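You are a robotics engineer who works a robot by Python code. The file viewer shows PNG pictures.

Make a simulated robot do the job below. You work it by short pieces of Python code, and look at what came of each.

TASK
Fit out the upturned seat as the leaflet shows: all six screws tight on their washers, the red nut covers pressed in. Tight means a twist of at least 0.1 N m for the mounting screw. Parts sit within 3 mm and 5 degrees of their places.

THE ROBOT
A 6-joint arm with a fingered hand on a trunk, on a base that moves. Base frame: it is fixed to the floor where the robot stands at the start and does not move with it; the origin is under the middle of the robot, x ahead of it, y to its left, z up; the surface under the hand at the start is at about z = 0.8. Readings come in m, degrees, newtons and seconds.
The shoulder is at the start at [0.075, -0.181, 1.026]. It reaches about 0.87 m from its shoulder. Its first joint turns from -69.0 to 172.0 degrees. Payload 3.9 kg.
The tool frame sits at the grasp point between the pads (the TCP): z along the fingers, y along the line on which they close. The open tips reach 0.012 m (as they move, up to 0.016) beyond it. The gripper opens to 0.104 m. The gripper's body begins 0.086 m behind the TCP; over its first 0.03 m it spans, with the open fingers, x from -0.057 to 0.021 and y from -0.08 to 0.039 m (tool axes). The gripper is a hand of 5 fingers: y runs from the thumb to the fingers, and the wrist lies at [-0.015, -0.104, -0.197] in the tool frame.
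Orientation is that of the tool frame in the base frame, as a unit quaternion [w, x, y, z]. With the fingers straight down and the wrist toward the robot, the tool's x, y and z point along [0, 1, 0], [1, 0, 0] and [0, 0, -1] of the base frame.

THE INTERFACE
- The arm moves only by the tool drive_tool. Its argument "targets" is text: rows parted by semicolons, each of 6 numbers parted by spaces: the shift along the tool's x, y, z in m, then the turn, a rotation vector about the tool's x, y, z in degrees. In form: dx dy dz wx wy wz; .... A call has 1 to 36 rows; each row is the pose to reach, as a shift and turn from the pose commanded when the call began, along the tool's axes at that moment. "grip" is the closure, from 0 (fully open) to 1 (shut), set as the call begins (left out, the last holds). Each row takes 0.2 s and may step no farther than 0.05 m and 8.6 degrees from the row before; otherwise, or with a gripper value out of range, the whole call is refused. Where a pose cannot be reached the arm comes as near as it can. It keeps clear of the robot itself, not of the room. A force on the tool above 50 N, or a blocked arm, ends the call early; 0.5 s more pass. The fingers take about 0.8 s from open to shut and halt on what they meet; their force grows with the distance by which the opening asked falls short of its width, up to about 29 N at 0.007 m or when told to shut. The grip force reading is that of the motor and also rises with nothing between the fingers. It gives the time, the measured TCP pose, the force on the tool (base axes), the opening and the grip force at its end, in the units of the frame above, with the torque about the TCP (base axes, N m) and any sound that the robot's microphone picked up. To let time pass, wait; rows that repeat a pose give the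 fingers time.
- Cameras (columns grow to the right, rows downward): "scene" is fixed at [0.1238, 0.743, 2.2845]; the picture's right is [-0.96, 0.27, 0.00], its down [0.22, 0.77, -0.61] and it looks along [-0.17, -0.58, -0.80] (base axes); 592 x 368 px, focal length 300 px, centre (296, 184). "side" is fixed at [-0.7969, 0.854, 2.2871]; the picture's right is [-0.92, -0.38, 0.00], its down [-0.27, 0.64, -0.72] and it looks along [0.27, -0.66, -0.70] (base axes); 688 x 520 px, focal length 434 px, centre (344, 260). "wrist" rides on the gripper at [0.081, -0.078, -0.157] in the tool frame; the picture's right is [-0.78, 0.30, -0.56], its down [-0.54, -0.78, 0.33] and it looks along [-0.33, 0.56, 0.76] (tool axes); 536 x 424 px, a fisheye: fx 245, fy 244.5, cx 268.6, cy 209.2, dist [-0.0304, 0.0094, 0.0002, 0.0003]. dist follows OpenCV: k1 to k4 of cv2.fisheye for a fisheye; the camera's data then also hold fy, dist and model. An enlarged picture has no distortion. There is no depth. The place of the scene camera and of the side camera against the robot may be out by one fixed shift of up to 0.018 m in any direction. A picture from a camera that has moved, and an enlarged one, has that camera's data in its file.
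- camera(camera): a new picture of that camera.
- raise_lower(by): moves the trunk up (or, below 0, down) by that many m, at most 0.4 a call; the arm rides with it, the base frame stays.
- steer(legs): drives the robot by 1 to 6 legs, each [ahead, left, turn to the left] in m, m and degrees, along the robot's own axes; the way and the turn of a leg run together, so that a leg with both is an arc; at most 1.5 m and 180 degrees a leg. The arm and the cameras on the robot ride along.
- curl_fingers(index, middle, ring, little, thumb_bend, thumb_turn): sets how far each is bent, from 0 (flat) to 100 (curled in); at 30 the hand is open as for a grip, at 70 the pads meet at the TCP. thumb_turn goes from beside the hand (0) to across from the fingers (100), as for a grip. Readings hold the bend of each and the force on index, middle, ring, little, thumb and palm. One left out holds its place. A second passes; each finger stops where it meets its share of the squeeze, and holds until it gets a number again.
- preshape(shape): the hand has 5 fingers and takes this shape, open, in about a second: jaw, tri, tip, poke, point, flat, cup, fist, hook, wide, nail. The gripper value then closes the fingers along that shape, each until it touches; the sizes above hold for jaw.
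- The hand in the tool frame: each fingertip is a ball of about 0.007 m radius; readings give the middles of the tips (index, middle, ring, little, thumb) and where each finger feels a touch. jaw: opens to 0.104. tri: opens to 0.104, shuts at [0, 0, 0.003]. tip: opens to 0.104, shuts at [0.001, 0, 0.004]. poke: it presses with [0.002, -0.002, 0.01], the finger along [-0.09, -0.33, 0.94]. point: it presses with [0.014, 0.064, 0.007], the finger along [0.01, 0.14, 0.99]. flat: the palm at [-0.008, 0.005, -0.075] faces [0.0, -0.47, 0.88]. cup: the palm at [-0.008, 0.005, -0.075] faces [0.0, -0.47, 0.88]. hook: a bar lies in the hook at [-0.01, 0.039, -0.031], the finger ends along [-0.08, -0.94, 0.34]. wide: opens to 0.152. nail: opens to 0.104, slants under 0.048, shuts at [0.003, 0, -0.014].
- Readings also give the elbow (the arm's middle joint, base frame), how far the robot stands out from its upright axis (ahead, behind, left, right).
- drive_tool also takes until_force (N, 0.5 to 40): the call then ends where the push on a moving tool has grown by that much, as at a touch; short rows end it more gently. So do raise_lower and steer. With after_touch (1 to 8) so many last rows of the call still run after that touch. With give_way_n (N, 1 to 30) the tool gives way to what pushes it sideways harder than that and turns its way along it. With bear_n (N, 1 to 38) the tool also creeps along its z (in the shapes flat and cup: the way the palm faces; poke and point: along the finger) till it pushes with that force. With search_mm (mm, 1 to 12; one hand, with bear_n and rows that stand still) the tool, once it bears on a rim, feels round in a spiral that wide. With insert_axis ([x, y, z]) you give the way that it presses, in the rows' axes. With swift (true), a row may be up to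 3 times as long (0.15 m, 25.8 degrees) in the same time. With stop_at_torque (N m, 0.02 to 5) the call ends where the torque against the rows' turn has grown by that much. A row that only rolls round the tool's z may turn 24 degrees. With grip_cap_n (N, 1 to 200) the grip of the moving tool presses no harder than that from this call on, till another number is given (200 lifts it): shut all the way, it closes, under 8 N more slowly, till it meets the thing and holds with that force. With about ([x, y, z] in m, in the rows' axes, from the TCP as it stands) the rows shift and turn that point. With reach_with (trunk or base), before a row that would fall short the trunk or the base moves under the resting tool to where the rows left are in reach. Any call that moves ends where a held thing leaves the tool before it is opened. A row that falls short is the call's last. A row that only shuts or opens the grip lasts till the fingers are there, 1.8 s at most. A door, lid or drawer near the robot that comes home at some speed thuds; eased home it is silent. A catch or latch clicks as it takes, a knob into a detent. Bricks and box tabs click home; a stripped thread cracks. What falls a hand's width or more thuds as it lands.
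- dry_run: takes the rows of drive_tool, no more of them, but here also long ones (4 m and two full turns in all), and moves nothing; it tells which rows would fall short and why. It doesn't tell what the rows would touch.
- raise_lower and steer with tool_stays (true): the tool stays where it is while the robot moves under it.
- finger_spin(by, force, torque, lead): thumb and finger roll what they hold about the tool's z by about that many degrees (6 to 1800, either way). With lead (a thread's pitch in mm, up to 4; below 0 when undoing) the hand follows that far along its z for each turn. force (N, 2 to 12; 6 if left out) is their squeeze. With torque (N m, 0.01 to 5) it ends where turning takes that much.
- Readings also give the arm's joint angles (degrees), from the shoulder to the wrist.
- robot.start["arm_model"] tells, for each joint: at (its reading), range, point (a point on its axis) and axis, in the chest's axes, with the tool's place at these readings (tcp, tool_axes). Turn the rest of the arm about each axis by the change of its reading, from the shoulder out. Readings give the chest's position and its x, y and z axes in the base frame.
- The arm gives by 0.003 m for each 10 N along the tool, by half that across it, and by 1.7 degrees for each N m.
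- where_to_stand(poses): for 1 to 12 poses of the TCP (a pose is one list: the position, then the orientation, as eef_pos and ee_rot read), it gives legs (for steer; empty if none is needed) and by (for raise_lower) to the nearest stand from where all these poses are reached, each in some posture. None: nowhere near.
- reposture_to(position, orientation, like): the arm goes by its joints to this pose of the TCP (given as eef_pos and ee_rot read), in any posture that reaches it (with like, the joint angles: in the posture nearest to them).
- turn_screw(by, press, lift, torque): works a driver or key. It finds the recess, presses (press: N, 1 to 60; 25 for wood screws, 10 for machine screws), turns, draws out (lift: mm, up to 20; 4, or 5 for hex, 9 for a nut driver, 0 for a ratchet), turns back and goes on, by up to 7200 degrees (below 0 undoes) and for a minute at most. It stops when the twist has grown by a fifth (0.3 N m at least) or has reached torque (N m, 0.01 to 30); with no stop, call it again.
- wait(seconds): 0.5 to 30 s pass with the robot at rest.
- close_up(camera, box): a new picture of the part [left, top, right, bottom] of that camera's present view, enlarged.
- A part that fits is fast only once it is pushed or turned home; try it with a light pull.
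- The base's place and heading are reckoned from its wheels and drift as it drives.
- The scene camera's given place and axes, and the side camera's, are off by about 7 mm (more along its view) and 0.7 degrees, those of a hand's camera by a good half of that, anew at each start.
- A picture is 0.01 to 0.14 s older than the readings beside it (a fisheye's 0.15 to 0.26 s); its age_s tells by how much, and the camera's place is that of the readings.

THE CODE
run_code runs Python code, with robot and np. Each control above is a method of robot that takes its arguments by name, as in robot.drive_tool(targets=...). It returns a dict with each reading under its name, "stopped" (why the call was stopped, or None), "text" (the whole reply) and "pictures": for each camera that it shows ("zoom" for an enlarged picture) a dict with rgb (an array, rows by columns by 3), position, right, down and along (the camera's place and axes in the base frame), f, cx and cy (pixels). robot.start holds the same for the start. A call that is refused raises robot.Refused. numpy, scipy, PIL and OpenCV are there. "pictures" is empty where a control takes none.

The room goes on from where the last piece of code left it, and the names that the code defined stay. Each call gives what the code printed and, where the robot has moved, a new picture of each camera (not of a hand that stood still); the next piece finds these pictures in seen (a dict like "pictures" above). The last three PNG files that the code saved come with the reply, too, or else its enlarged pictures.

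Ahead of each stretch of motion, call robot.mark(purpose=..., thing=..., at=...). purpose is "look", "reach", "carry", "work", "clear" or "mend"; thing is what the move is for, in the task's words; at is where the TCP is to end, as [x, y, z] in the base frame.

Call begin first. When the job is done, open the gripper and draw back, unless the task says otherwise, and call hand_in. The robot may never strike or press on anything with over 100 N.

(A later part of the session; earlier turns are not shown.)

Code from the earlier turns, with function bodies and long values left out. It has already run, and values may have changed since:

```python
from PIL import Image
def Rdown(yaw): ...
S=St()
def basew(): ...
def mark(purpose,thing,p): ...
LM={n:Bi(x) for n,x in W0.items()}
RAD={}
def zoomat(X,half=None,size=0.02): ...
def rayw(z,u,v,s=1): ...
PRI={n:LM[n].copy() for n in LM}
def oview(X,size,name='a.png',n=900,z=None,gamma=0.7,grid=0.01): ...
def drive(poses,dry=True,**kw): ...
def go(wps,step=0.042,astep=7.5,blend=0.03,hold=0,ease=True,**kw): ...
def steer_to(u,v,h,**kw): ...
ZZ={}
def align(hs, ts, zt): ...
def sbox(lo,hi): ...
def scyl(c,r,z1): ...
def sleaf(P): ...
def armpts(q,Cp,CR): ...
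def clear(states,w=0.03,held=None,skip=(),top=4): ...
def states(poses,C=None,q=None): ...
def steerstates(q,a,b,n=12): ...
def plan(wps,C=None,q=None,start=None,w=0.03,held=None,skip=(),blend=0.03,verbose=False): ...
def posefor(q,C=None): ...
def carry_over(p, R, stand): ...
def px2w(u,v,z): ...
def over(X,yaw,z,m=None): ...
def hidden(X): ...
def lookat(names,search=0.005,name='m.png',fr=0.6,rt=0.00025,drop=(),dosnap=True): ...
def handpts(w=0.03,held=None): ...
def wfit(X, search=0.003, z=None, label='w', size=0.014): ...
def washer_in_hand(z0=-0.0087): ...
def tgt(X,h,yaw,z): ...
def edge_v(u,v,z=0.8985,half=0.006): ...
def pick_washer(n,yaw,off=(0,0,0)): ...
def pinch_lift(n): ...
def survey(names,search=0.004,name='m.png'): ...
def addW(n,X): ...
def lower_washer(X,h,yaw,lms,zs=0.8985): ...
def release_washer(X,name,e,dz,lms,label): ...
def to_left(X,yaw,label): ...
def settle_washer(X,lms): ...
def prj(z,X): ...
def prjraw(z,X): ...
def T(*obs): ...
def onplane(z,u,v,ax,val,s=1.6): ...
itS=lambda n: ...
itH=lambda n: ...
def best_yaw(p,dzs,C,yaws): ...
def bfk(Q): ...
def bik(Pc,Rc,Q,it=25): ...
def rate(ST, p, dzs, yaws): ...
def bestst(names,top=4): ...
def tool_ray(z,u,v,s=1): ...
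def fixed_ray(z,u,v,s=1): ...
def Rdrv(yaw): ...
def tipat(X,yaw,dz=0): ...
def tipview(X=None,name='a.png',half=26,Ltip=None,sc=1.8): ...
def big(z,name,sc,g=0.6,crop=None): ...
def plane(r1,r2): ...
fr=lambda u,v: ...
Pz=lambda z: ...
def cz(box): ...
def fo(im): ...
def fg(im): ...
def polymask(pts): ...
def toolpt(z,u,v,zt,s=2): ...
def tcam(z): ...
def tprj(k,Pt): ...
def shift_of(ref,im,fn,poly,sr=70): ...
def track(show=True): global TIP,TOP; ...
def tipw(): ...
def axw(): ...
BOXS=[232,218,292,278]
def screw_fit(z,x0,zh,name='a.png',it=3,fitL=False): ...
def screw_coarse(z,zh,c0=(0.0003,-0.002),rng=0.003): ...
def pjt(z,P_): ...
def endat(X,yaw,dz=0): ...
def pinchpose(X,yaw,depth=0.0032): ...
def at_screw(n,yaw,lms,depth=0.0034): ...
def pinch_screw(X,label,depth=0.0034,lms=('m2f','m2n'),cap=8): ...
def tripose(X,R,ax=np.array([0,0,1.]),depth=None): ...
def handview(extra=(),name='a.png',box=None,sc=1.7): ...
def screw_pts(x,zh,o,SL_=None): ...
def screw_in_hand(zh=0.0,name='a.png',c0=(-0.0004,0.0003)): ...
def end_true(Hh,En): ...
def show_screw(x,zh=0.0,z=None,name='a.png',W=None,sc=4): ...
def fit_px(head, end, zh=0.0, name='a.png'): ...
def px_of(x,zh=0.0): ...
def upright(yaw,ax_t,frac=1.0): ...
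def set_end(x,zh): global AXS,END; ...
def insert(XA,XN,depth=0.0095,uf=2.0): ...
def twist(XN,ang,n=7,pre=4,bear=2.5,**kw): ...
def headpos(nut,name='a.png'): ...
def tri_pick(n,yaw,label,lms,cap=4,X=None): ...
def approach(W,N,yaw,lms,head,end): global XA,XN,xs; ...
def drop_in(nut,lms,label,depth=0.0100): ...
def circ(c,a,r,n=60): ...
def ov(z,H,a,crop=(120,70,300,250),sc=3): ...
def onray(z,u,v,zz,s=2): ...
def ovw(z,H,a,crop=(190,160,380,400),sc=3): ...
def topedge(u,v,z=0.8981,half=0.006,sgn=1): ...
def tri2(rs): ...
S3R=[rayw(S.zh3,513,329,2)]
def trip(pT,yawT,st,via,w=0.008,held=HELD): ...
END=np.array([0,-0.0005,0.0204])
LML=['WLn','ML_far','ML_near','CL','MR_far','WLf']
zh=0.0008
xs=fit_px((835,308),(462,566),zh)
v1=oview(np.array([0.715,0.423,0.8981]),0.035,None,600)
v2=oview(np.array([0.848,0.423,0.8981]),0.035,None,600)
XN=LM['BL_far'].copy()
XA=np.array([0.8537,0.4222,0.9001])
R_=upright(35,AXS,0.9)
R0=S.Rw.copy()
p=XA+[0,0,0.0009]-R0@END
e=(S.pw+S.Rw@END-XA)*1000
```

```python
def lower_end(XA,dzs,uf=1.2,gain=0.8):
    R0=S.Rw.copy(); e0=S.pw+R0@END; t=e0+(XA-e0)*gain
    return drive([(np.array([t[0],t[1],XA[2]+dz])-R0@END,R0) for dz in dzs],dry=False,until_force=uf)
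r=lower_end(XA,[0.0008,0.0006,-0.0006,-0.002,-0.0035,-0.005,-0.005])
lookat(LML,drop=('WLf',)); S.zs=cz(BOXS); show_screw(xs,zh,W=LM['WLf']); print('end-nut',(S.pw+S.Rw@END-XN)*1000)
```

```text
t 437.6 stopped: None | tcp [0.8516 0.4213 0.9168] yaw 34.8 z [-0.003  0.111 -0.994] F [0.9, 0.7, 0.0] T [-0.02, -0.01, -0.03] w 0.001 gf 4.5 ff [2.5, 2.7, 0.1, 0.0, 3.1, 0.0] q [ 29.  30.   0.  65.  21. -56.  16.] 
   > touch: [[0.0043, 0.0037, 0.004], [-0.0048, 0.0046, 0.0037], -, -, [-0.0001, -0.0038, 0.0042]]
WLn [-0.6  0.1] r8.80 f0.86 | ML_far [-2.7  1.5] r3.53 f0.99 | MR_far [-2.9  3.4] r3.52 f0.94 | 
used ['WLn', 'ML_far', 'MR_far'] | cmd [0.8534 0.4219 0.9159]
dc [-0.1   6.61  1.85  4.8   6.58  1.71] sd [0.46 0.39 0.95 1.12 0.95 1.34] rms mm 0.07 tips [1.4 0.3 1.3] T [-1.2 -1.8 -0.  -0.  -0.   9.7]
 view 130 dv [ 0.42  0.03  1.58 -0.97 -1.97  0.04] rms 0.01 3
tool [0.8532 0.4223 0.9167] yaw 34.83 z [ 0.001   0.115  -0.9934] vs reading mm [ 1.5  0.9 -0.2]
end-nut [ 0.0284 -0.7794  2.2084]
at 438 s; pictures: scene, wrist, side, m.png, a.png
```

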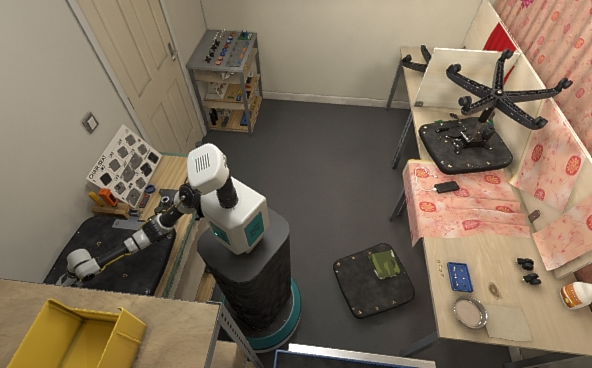

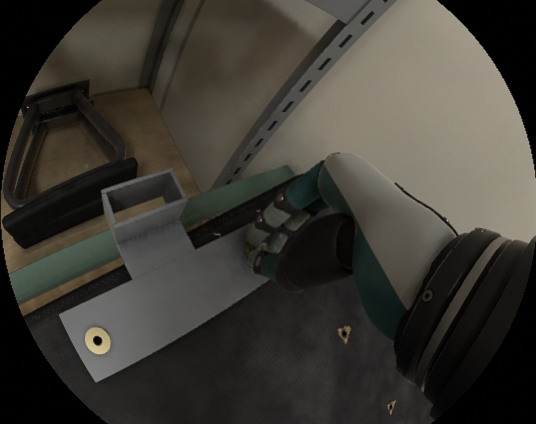

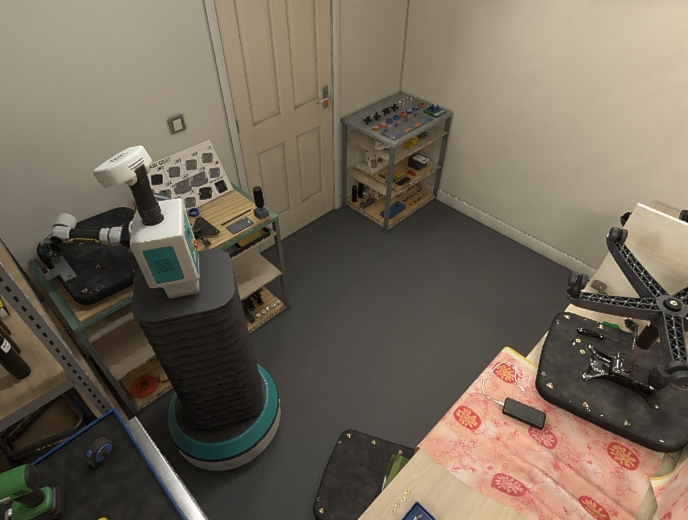

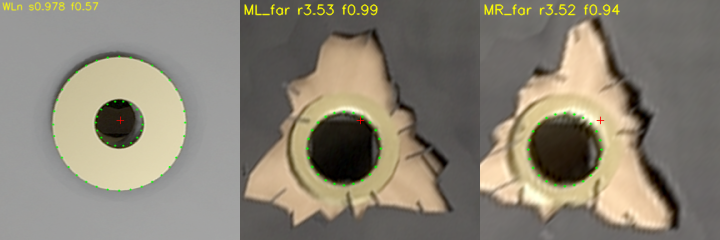

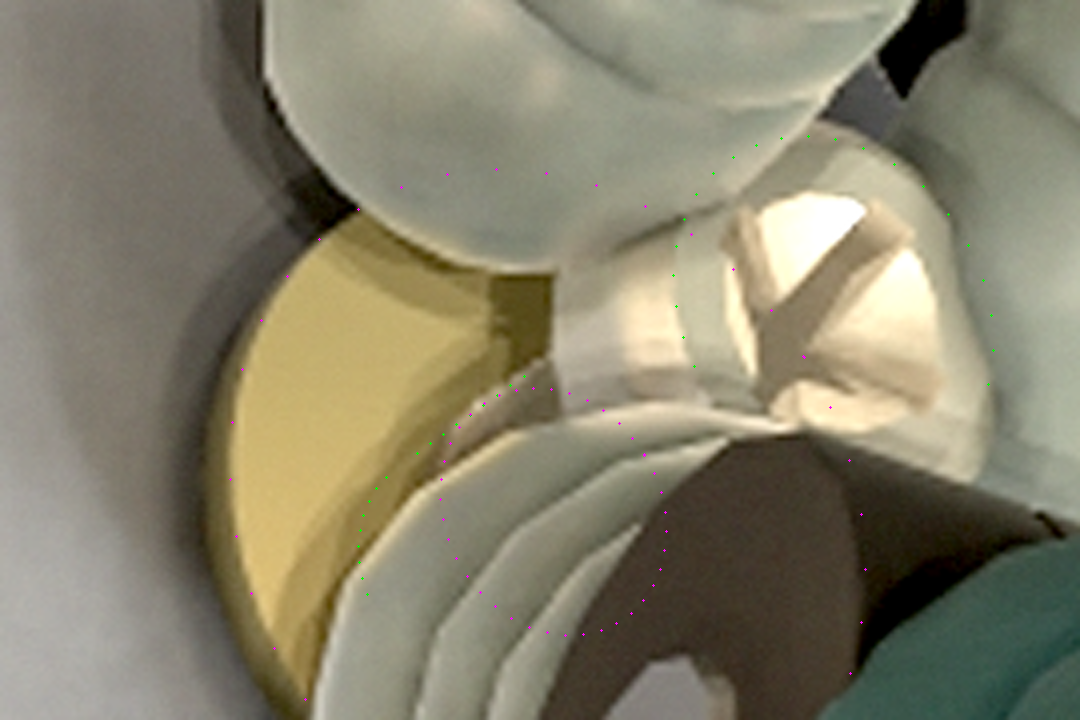

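```python
p0,R0=S.pw.copy(),S.Rw.copy()
drive([(p0+[0,v,z_],R0) for v,z_ in((0.0005,-0.0008),(0.001,-0.0011),(0.0014,-0.0011),(0.0014,-0.0011),(0.0014,-0.0011))],dry=False)
lookat(LML,drop=('WLf',)); S.zs=cz(BOXS); show_screw(xs,zh,W=LM['BL_far']+[0,0,0.0064]); print('end-nut',(S.pw+S.Rw@END-XN)*1000)
for u in(0.70,0.82): print(u,topedge(u,0.398,sgn=-1),topedge(u,0.448))
```

```text
t 438.7 stopped: None | tcp [0.8523 0.4241 0.9162] yaw 34.9 z [-0.003  0.113 -0.994] F [0.0, 0.1, -0.4] T [0.01, -0.03, 0.01] w 0.001 gf 4.0 ff [2.5, 2.7, 0.0, 0.0, 3.1, 0.0] q [ 29.  30.   0.  65.  21. -56.  16.] 
   > mean force: [-0.18, -0.73, -0.44]
   > touch: [[0.0035, 0.0029, 0.004], [-0.0055, 0.0038, 0.0038], -, -, [0.0002, -0.0047, 0.0043]]
WLn [ 0.1 -0.1] r8.87 f1.00 | ML_far [-0.2 -0.1] r3.58 f1.00 | MR_far [-0.2 -0.2] r3.56 f0.97 | 
used ['WLn', 'ML_far', 'MR_far'] | cmd [0.8532 0.4237 0.9156]
dc [-0.1   6.61  1.85  4.81  6.57  1.72] sd [0.46 0.39 0.95 1.12 0.95 1.33] rms mm 0.07 tips [1.4 0.3 1.3] T [-1.2 -1.9 -0.  -0.  -0.   9.8]
 view 131 dv [-0.04 -0.03  0.21  0.78 -0.05  0.71] rms 0.01 3
tool [0.854  0.423  0.9152] yaw 34.83 z [-0.0005  0.1147 -0.9934] vs reading mm [ 1.7 -1.1 -1. ]
end-nut [ 0.7013 -0.0812  0.692 ]
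0.7 [(0.39858, np.float64(16.6))] [(0.44838, np.float64(9.5))]
0.82 [(0.39718, np.float64(15.0))] [(0.44708, np.float64(9.8))]
at 439 s; pictures: scene, wrist, side, m.png, a.png
```

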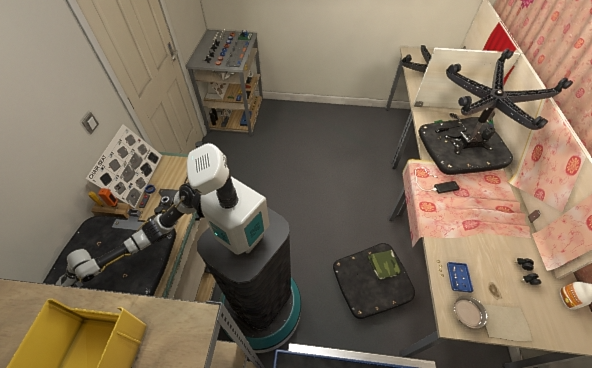

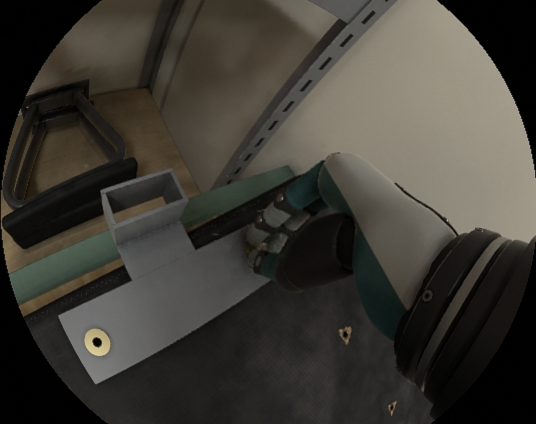

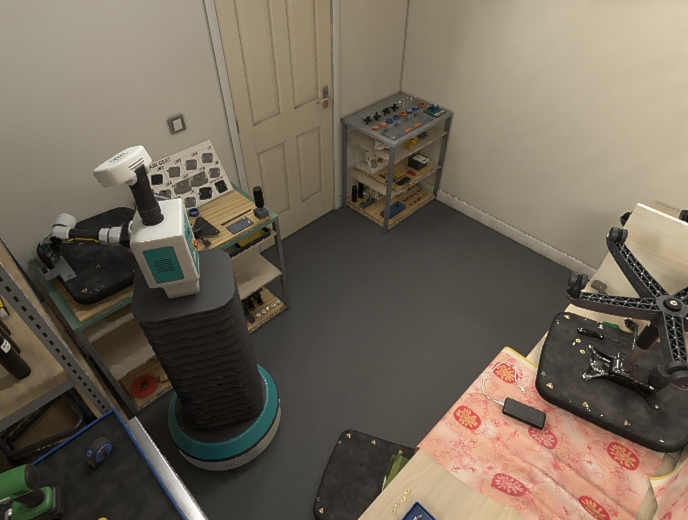

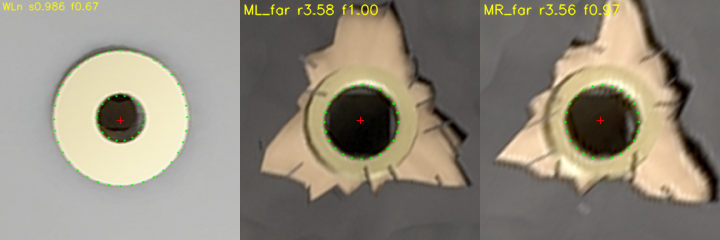

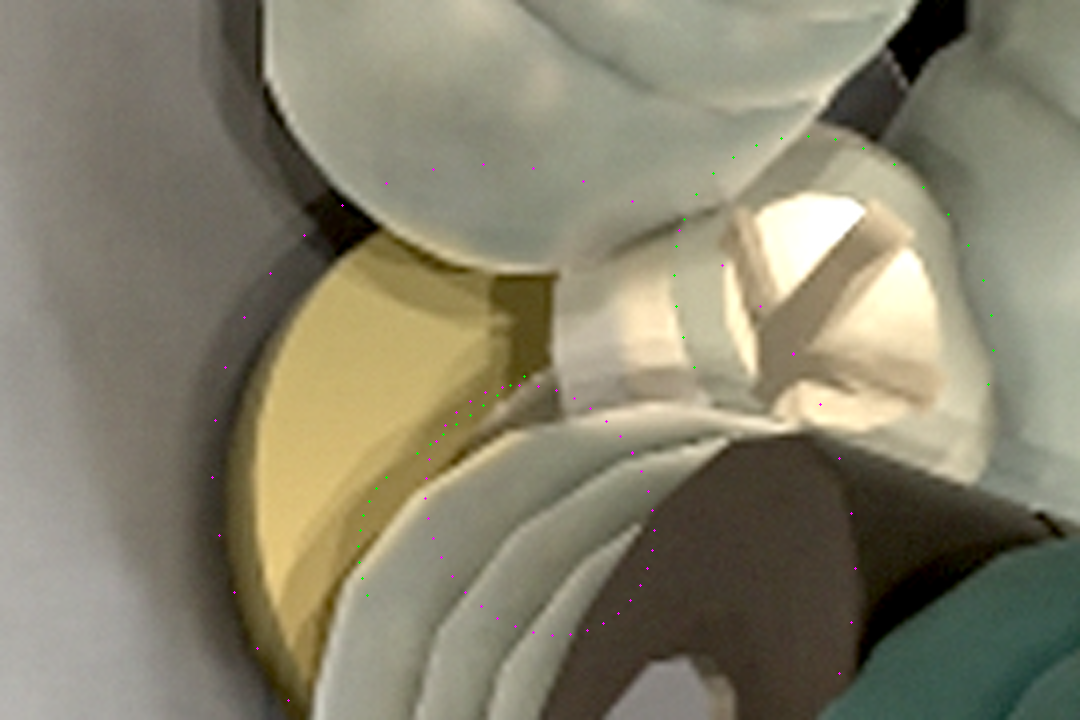

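```python
p0,R0=S.pw.copy(),S.Rw.copy()
r=drive([(p0+[-0.0007,0,z_],R0) for z_ in(0,-0.0005,-0.001,-0.0016,-0.0022,-0.0028,-0.0028,-0.0028)],dry=False,until_force=1.0)
lookat(LML,drop=('WLf',)); S.zs=cz(BOXS); show_screw(xs,zh,W=LM['BL_far']+[0,0,0.0064]); print('end-nut',(S.pw+S.Rw@END-XN)*1000)
for u in(0.70,0.82): print(u,topedge(u,0.398,sgn=-1),topedge(u,0.448))
```

```text
t 440.8 stopped: stopped in row 8: the force on the tool changed by as much as was asked; the commanded pose now lies on the row's line, as far along as the tool got | tcp [0.8527 0.4233 0.9119] yaw 34.8 z [-0.001  0.112 -0.994] F [1.8, -1.9, 0.4] T [-0.03, 0.04, -0.01] w 0.001 gf 4.0 ff [1.9, 4.8, 0.0, 0.0, 3.9, 0.0] q [ 29.  30.   0.  64.  20. -55.  16.] 
   > mean force: [-0.44, -1.65, -0.18]
   > touch: [[0.0044, 0.0014, 0.0034], [-0.0057, 0.004, 0.005], -, -, [-0.0008, -0.0055, 0.0045]]
   > stopped in row 8: the force on the tool changed by as much as was asked; the commanded pose now lies on the row's line, as far along as the tool got
WLn [-0.3 -0. ] r8.91 f0.92 | ML_far [ 0.1 -0.5] r3.59 f1.00 | MR_far [-0.1 -0.4] r3.55 f0.60 | 
used ['WLn', 'ML_far'] | cmd [0.8527 0.4233 0.9119]
dc [-0.1   6.61  1.85  4.81  6.55  1.72] sd [0.46 0.39 0.95 1.12 0.95 1.33] rms mm 0.07 tips [1.4 0.3 1.3] T [-1.1 -1.9 -0.  -0.  -0.   9.9]
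 view 132 dv [ 0.18 -0.01 -0.35  0.28  0.12  0.66] rms 0.00 2
tool [0.8534 0.4231 0.9119] yaw 34.80 z [ 0.0001  0.1152 -0.9933] vs reading mm [ 0.7 -0.2  0. ]
end-nut [ 0.1488  0.0303 -2.6276]
0.7 [(0.39858, np.float64(17.2))] [(0.44848, np.float64(11.4))]
0.82 [(0.39728, np.float64(15.5))] [(0.44728, np.float64(9.5))]
at 441 s; pictures: scene, wrist, side, m.png, a.png
```

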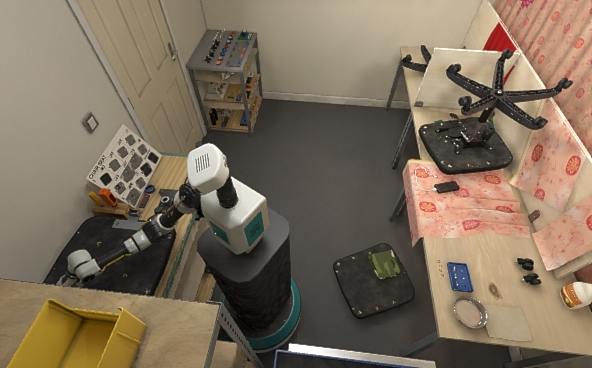

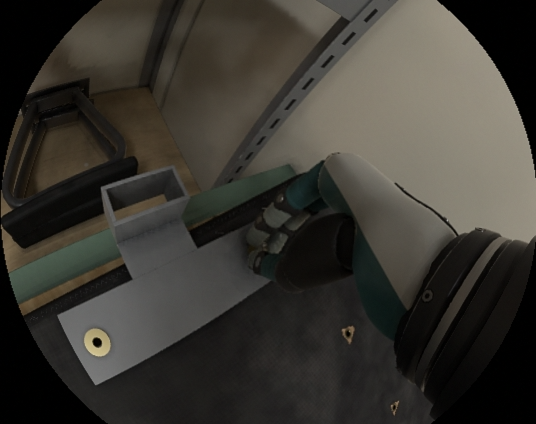

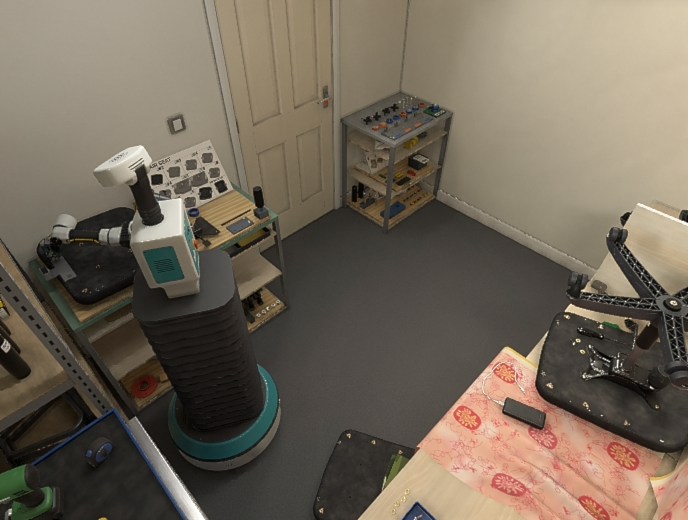

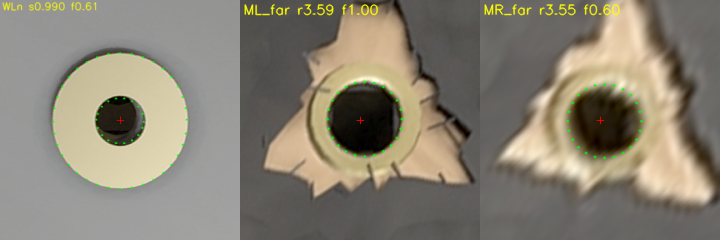

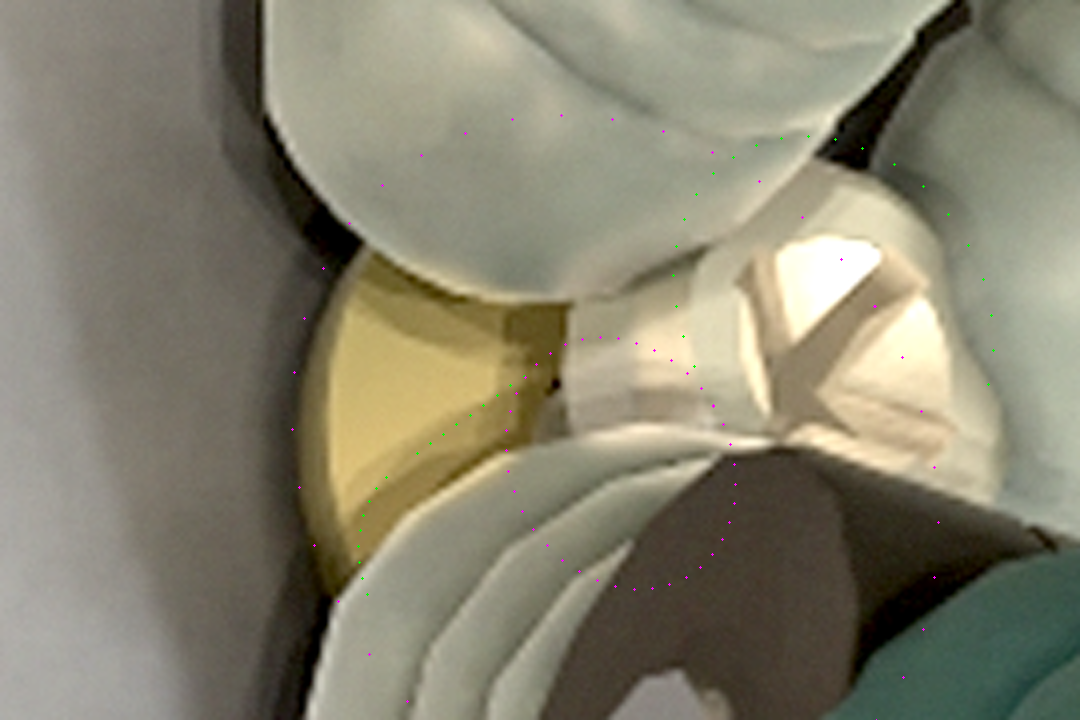

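```python
def let_go(nut,lms,label,yaw):
    mark('clear',label,S.pw+[0,0,0.035]); p0=S.pw.copy(); R0=S.Rw
    drive([(p0,R0)],dry=False,grip=0.80)
    go([(p0+[0,0,0.012],R0),(p0+[0,0,0.036],Rdown(yaw))],step=0.014,astep=3,blend=0.005,hold=2)
    lookat(lms); Y,m=headpos(nut); Image.fromarray(m['im']).save('b.png'); return Y
RAD.pop('WLf'); Y=let_go('BL_far',LML,'screw for the left bracket, far hole',35)
for u in(0.70,0.82): print(u,topedge(u,0.398,sgn=-1),topedge(u,0.448))
Y,m=headpos('BL_far')
```

```text
t 442.3 stopped: None | tcp [0.8521 0.4251 0.9127] yaw 34.9 z [-0.003  0.113 -0.994] F [-0.7, 0.8, 0.8] T [0.0, -0.03, -0.01] w 0.0214 gf 0.0 ff [0.0, 0.0, 0.0, 0.0, 0.1, 0.0] q [ 29.  30.   0.  64.  20. -55.  16.] 
   > mean force: [0.01, -0.75, 0.22]
t 443.8 stopped: None | tcp [0.8522 0.4243 0.948 ] yaw 34.9 z [-0.001 -0.004 -1.   ] F [0.5, 1.1, -0.6] T [0.0, 0.0, -0.01] w 0.0197 gf 0.0 ff [0.0, 0.0, 0.1, 0.0, 0.0, 0.0] q [ 34.  29.   0.  66.  15. -66.  15.] 
   > mean force: [0.47, -0.09, 0.36]
WLn [-1.8  0.2] r8.89 f1.00 | ML_far [-2.1  0.8] r3.56 f0.99 | MR_far [-1.8  0.9] r3.55 f0.85 | 
used ['WLn', 'ML_far', 'MR_far'] | cmd [0.8534 0.4231 0.9479]
dc [-0.1   6.61  1.86  4.82  6.56  1.73] sd [0.46 0.39 0.95 1.12 0.95 1.33] rms mm 0.07 tips [1.4 0.3 1.3] T [-1.  -1.8 -0.  -0.  -0.   9.7]
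 view 133 dv [ 1.24 -0.3   0.17  0.44 -2.08 -1.08] rms 0.01 3
tool [0.8533 0.4234 0.9477] yaw 34.88 z [-0.0007 -0.0023 -1.    ] vs reading mm [ 0.9 -0.8 -0.3]
head on axis: z 0.9093 side miss mm [-0.16 -1.02] fit 0.93 r 4.29
0.7 [(0.39872, np.float64(14.6))] [(0.44853, np.float64(9.7))]
0.82 [(0.39743, np.float64(12.7))] [(0.44733, np.float64(8.3))]
head on axis: z 0.9093 side miss mm [-0.16 -1.02] fit 0.93 r 4.29
at 444 s; pictures: scene, wrist, side, m.png, b.png, a.png
```

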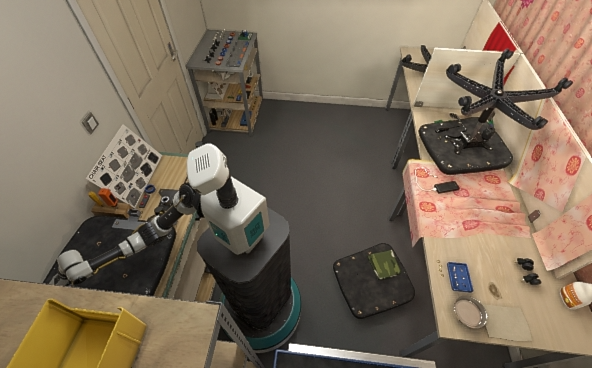

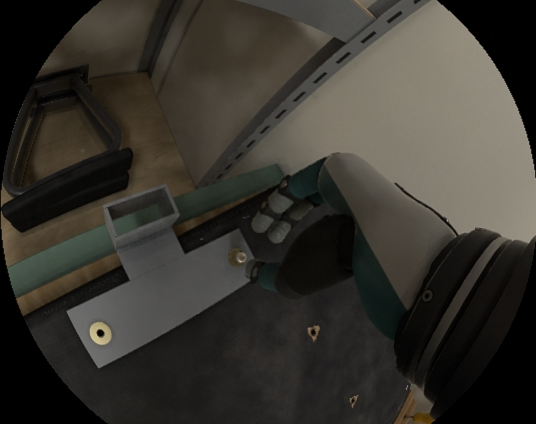

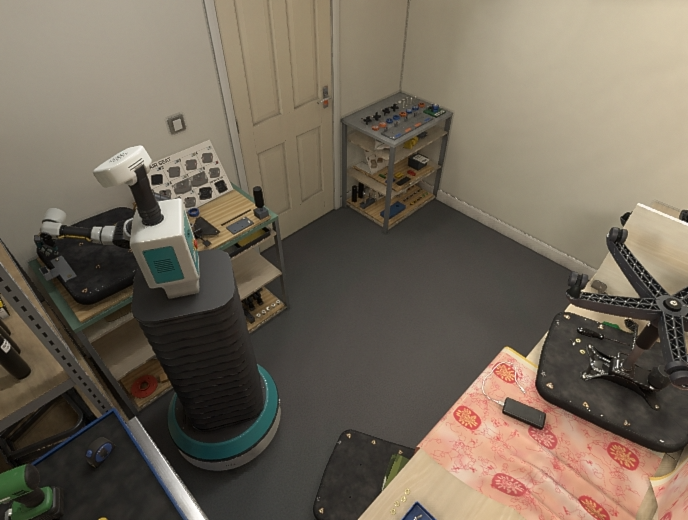

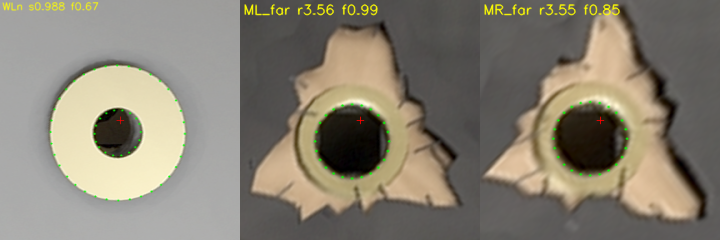

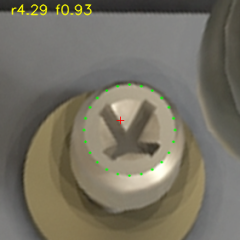

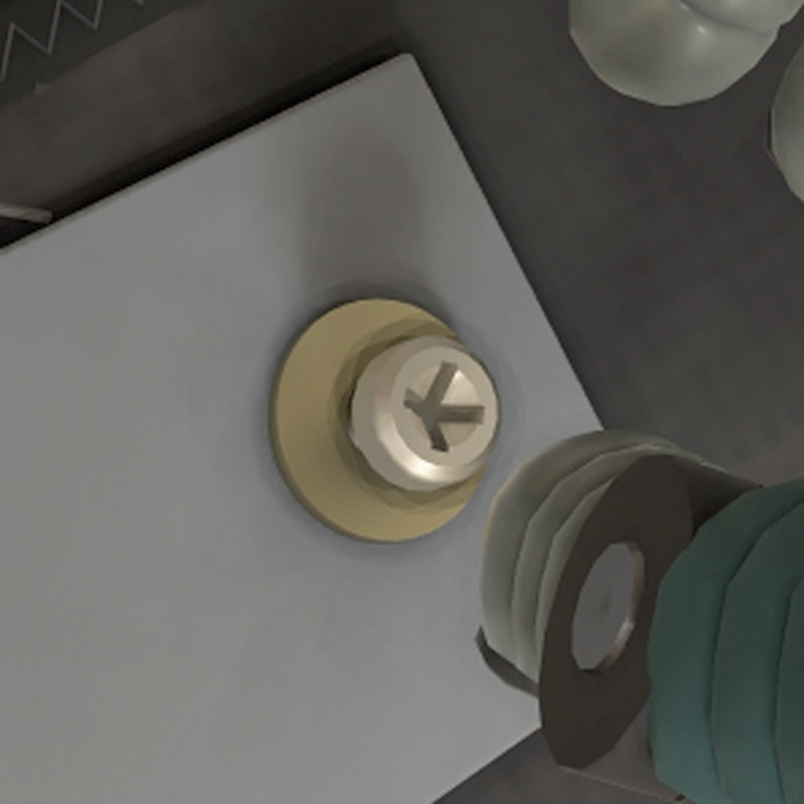

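```python
def addH(n,Y): LM[n]=np.array(Y,float); PRI[n]=LM[n].copy(); RAD[n]=0.0043
addH('HLf',Y)
stR=(0.12,0.166,17)
wps=[(S.pw+[-0.015,-0.005,0.02],S.Rw),(np.array([0.78,0.39,0.98]),Rdown(30))]
print(plan(wps,w=0.022)); print(clear(steerstates(S.planq,basew(),stR),0.022))
ph,Rh=tripose(LM['s6'],-75,depth=-0.022)
mark('reach','screw',tripose(LM['s6'],-75)[0])
go(wps); steer_to(*stR)
lookat(['HRn','HRf','m2f','m2n','w5','w6','p1','p2'],search=0.008)
wps=[(np.array([0.66,-0.27,0.945]),Rdown(-48)),(ph+[0.004,0.018,0.03],Rh),(ph,Rh)]
print(plan(wps,w=0.016))
```

```text
n 4 margin 36 err 0.0002 elbow_z 1.07 maxdq 13 det -29..-25 q [ 18.  32.   0.  94.  14. -79.  31.]
    seat 0.055(tip@0), tubeL 0.058(tip@1), shelf1 0.084(hand12@0), post 0.123(hand3@0)
tubeR 0.041(tip@9), driver 0.052(hand3@9), knob 0.063(tip@10), tubeL 0.075(tip@0)
t 445.1 stopped: None | tcp [0.7786 0.3914 0.9818] yaw 30.1 z [-0.002  0.001 -1.   ] F [0.9, -0.6, 1.0] T [0.03, -0.03, -0.01] w 0.0197 gf 0.1 ff [0.0, 0.1, 0.0, 0.0, 0.1, 0.0] q [ 18.  32.   0.  94.  13. -80.  31.] 
t 447.7 stopped: None | tcp [ 0.7412 -0.1283  0.9808] yaw -13.7 z [-0.004  0.001 -1.   ] F [-0.3, -0.4, 0.3] T [0.01, -0.01, 0.02] w 0.0197 gf 0.1 ff [0.1, 0.1, 0.0, 0.1, 0.1, 0.0] q [ 18.  32.   0.  94.  13. -80.  31.] 
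base [ 0.1203  0.1665 16.7953]
HRn [0.3 1.2] r4.32 f0.93 | HRf [-0.3  1.4] r4.31 f0.94 | m2n [0.3 0.9] r3.64 f0.81 | w5 [2.2 1.9] r9.11 f1.00 | w6 [0.6 1.9] r8.96 f1.00 | p1 [0.5 0.9] r3.27 f1.00 | p2 [0.3 0.4] r3.26 f1.00 | 
used ['HRn', 'HRf', 'm2n', 'w5', 'w6', 'p1', 'p2'] | cmd [ 0.7412 -0.1283  0.9808]
dc [-0.06  6.62  1.88  4.87  6.32  1.74] sd [0.46 0.39 0.94 1.12 0.94 1.33] rms mm 0.07 tips [1.4 0.3 1.3] T [-1.  -3.   0.   0.  -0.   8.5]
 view 134 dv [-0.   -0.03  0.22  2.35  0.32  0.08] rms 0.05 7
tool [ 0.7408 -0.1317  0.9807] yaw -13.81 z [-0.0019  0.0043 -1.    ] vs reading mm [-0.2 -1.4 -0.1]
n 12 margin 20 err 0.0009 elbow_z 1.08 maxdq 13 det -25..0 q [-32.  65.   0.  88.  24. -64. 111.]
    lift 0.011(hand7@11), liftbase 0.025(tip@11), table 0.034(tip@11), sock 0.064(tip@2)
at 448 s; pictures: scene, wrist, side, m.png
```

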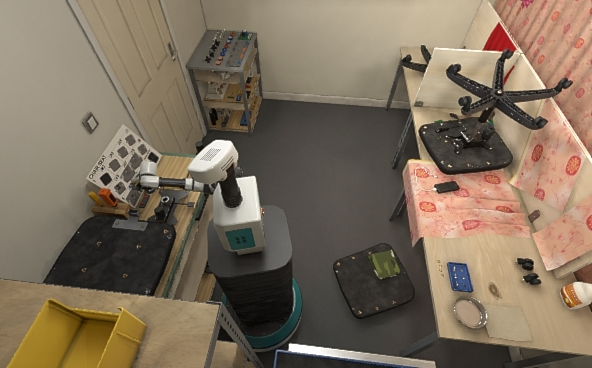

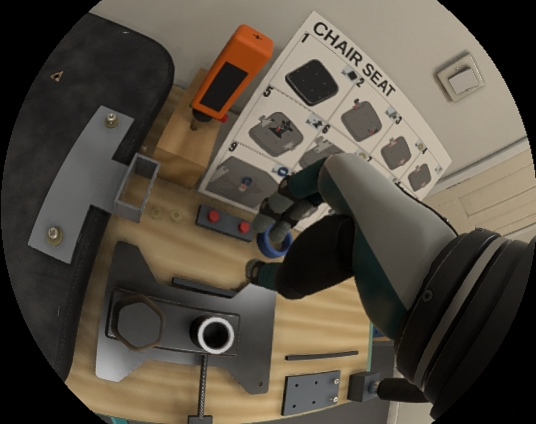

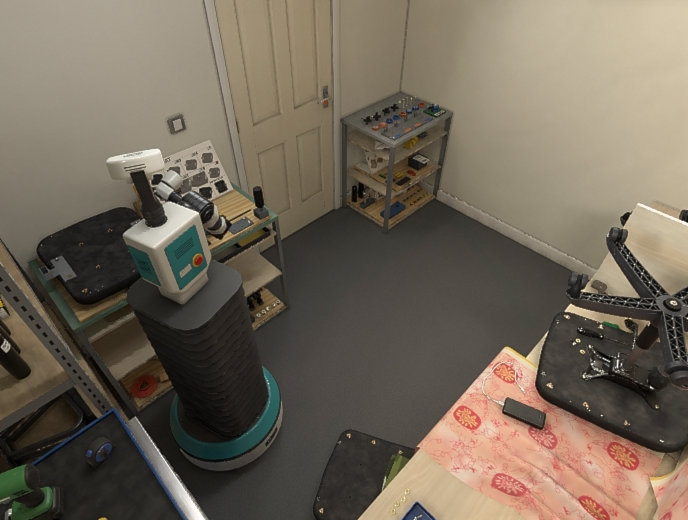

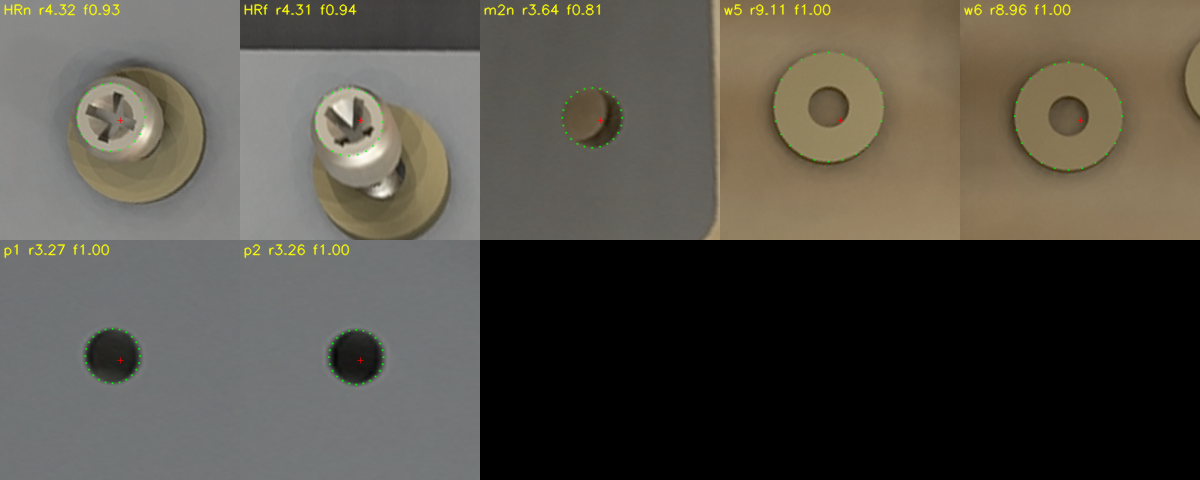

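```python
print({k:len(v) for k,v in ZZ.items()})
V134={}
V134['s3']=zoomat(np.array([0.56,-0.40,0.835]),half=20); big(V134['s3'],'b.png',2,0.7)
V134['mech']=zoomat(np.array([0.665,-0.13,0.85]),half=110)
V134['sock']=zoomat(np.array([0.663,-0.14,0.891]),half=45); V134['knob']=zoomat(np.array([0.66,-0.055,0.914]),half=45)
V134['cov']=zoomat(np.array([0.8185,-0.158,0.834]),half=36); V134['ring']=zoomat(np.array([0.815,-0.245,0.838]),half=36); V134['lift']=zoomat(np.array([0.55,-0.497,0.9]),half=50)
oview(np.array([0.665,-0.13,0.832]),0.15,'a.png',1000,z=V134['mech'],grid=0.02)
```

```text
{'drv': 4, 'dhole': 2, 'cov': 3, 'ring': 3, 'mech': 1, 'sock': 1, 'knob': 1, 'w56': 2, 'lost': 1}
at 448 s; pictures: b.png, a.png
```

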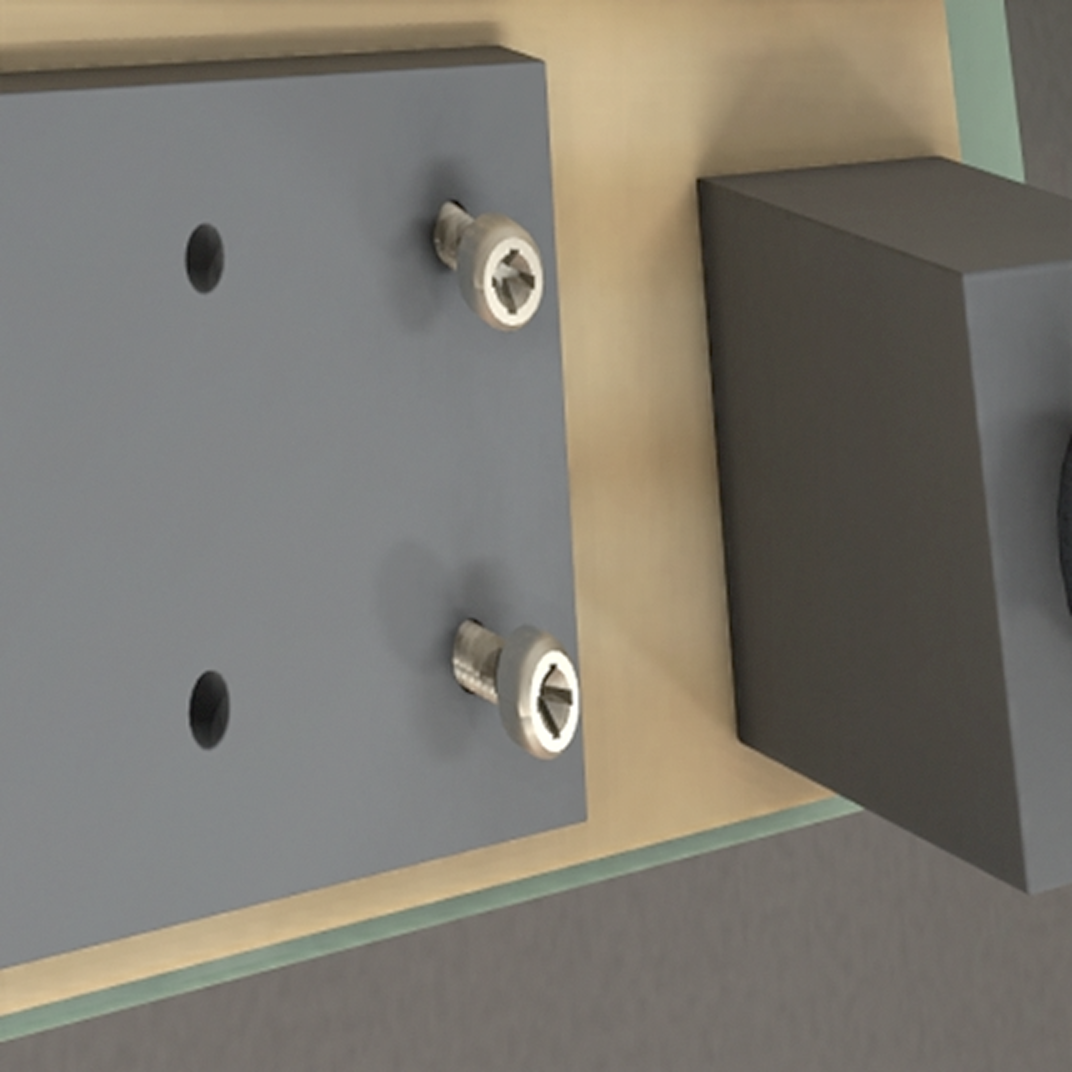

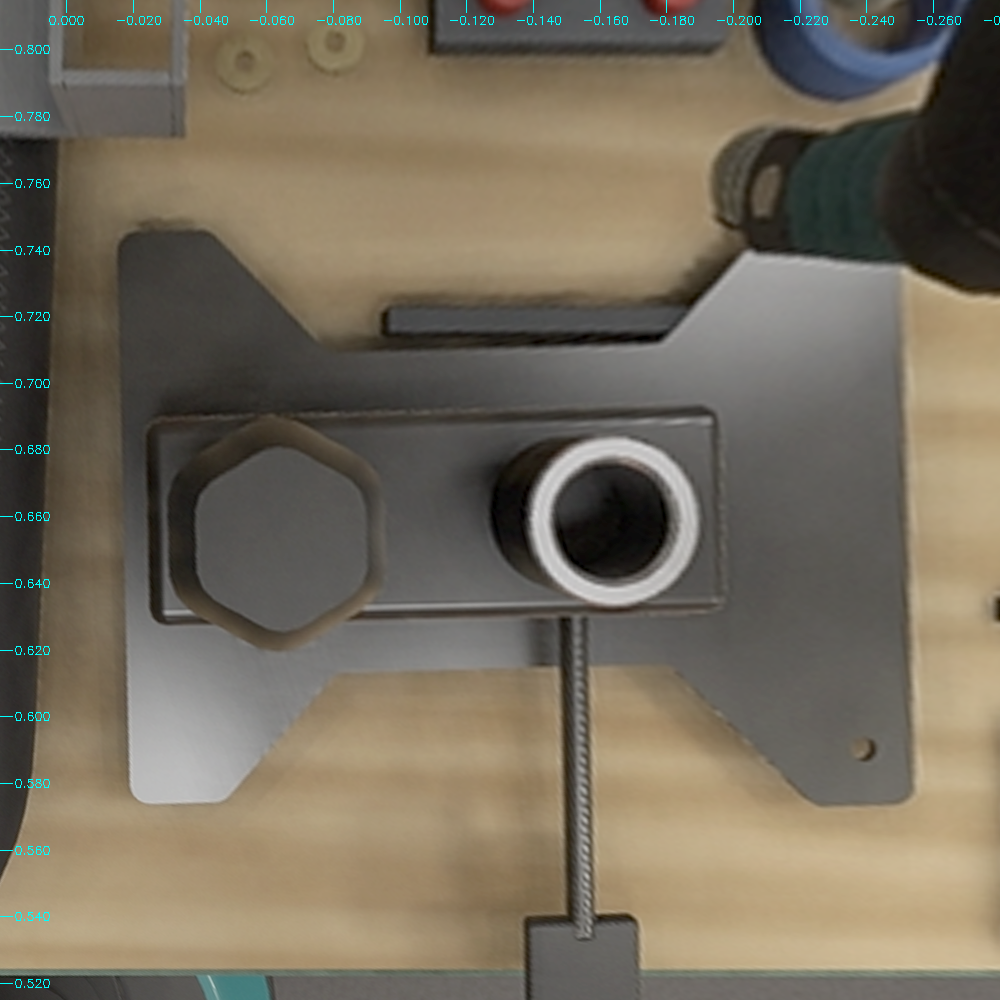

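```python
S3R.append(rayw(V134['s3'],513,283,2)); H3,e=tri2(S3R); print(H3,(H3-LM['s3'])*1000,e)
print('s6',onray(V134['s3'],556,701,0.8344),LM['s6'],'block',onray(V134['s3'],698,180,0.8145),onray(V134['s3'],739,740,0.8145),onray(V134['s3'],963,274,0.855))
ph,Rh=tripose(LM['s6'],-86,depth=-0.022)
wps=[(np.array([0.66,-0.26,0.945]),Rdown(-52)),(ph+[0.004,0.018,0.03],Rh),(ph,Rh)]
print(plan(wps,w=0.016))
go(wps,hold=2)
lookat(['p1','p2','m2f','m2n','s6'])
z=zoomat(np.array([0.545,-0.43,0.84]),half=80); big(z,'a.png',2,0.7)
```

```text
[ 0.5777 -0.4033  0.8349] [-1.2477  4.136   0.4903] [np.float64(0.20176857650712549), np.float64(0.20176857650703628)]
s6 [ 0.5388 -0.4078  0.8344] [ 0.539  -0.4073  0.8344] block [ 0.5794 -0.4684  0.8145] [ 0.5219 -0.4682  0.8145] [ 0.58   -0.4667  0.855 ]
n 12 margin 32 err 0.0000 elbow_z 1.07 maxdq 11 det -25..-9 q [-23.  60.   0.  85.  23. -74. 112.]
    lift 0.011(hand3@11), liftbase 0.026(tip@11), table 0.034(tip@11), sock 0.062(tip@2)
t 450.6 stopped: None | tcp [ 0.5389 -0.409   0.8603] yaw -85.8 z [ 0.    -0.002 -1.   ] F [0.0, -0.8, -1.3] T [0.0, 0.0, 0.01] w 0.0197 gf 0.1 ff [0.0, 0.1, 0.0, 0.0, 0.0, 0.0] q [-25.  61.   0.  87.  24. -74. 114.] 
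   > mean force: [0.26, -0.67, -0.13]
p1 [-0.   0.4] r3.30 f0.96 | p2 [0.  0.5] r3.31 f0.99 | m2n [-0.2  0.2] r3.65 f0.81 | s6 [0.6 0.3] r4.60 f0.53 | 
used ['p1', 'p2', 'm2n'] | cmd [ 0.5394 -0.4079  0.8598]
dc [-0.07  6.61  1.88  4.85  6.33  1.76] sd [0.46 0.39 0.94 1.11 0.94 1.32] rms mm 0.07 tips [1.4 0.3 1.3] T [-0.8 -2.7  0.   0.  -0.   7.8]
 view 135 dv [ 0.11 -0.17  0.38 -0.67  0.05 -0.98] rms 0.01 3
tool [ 0.5399 -0.4095  0.8591] yaw -85.87 z [ 0.0021 -0.0002 -1.    ] vs reading mm [ 1.  -0.5 -1.3]
at 451 s; pictures: scene, wrist, side, m.png, a.png
```

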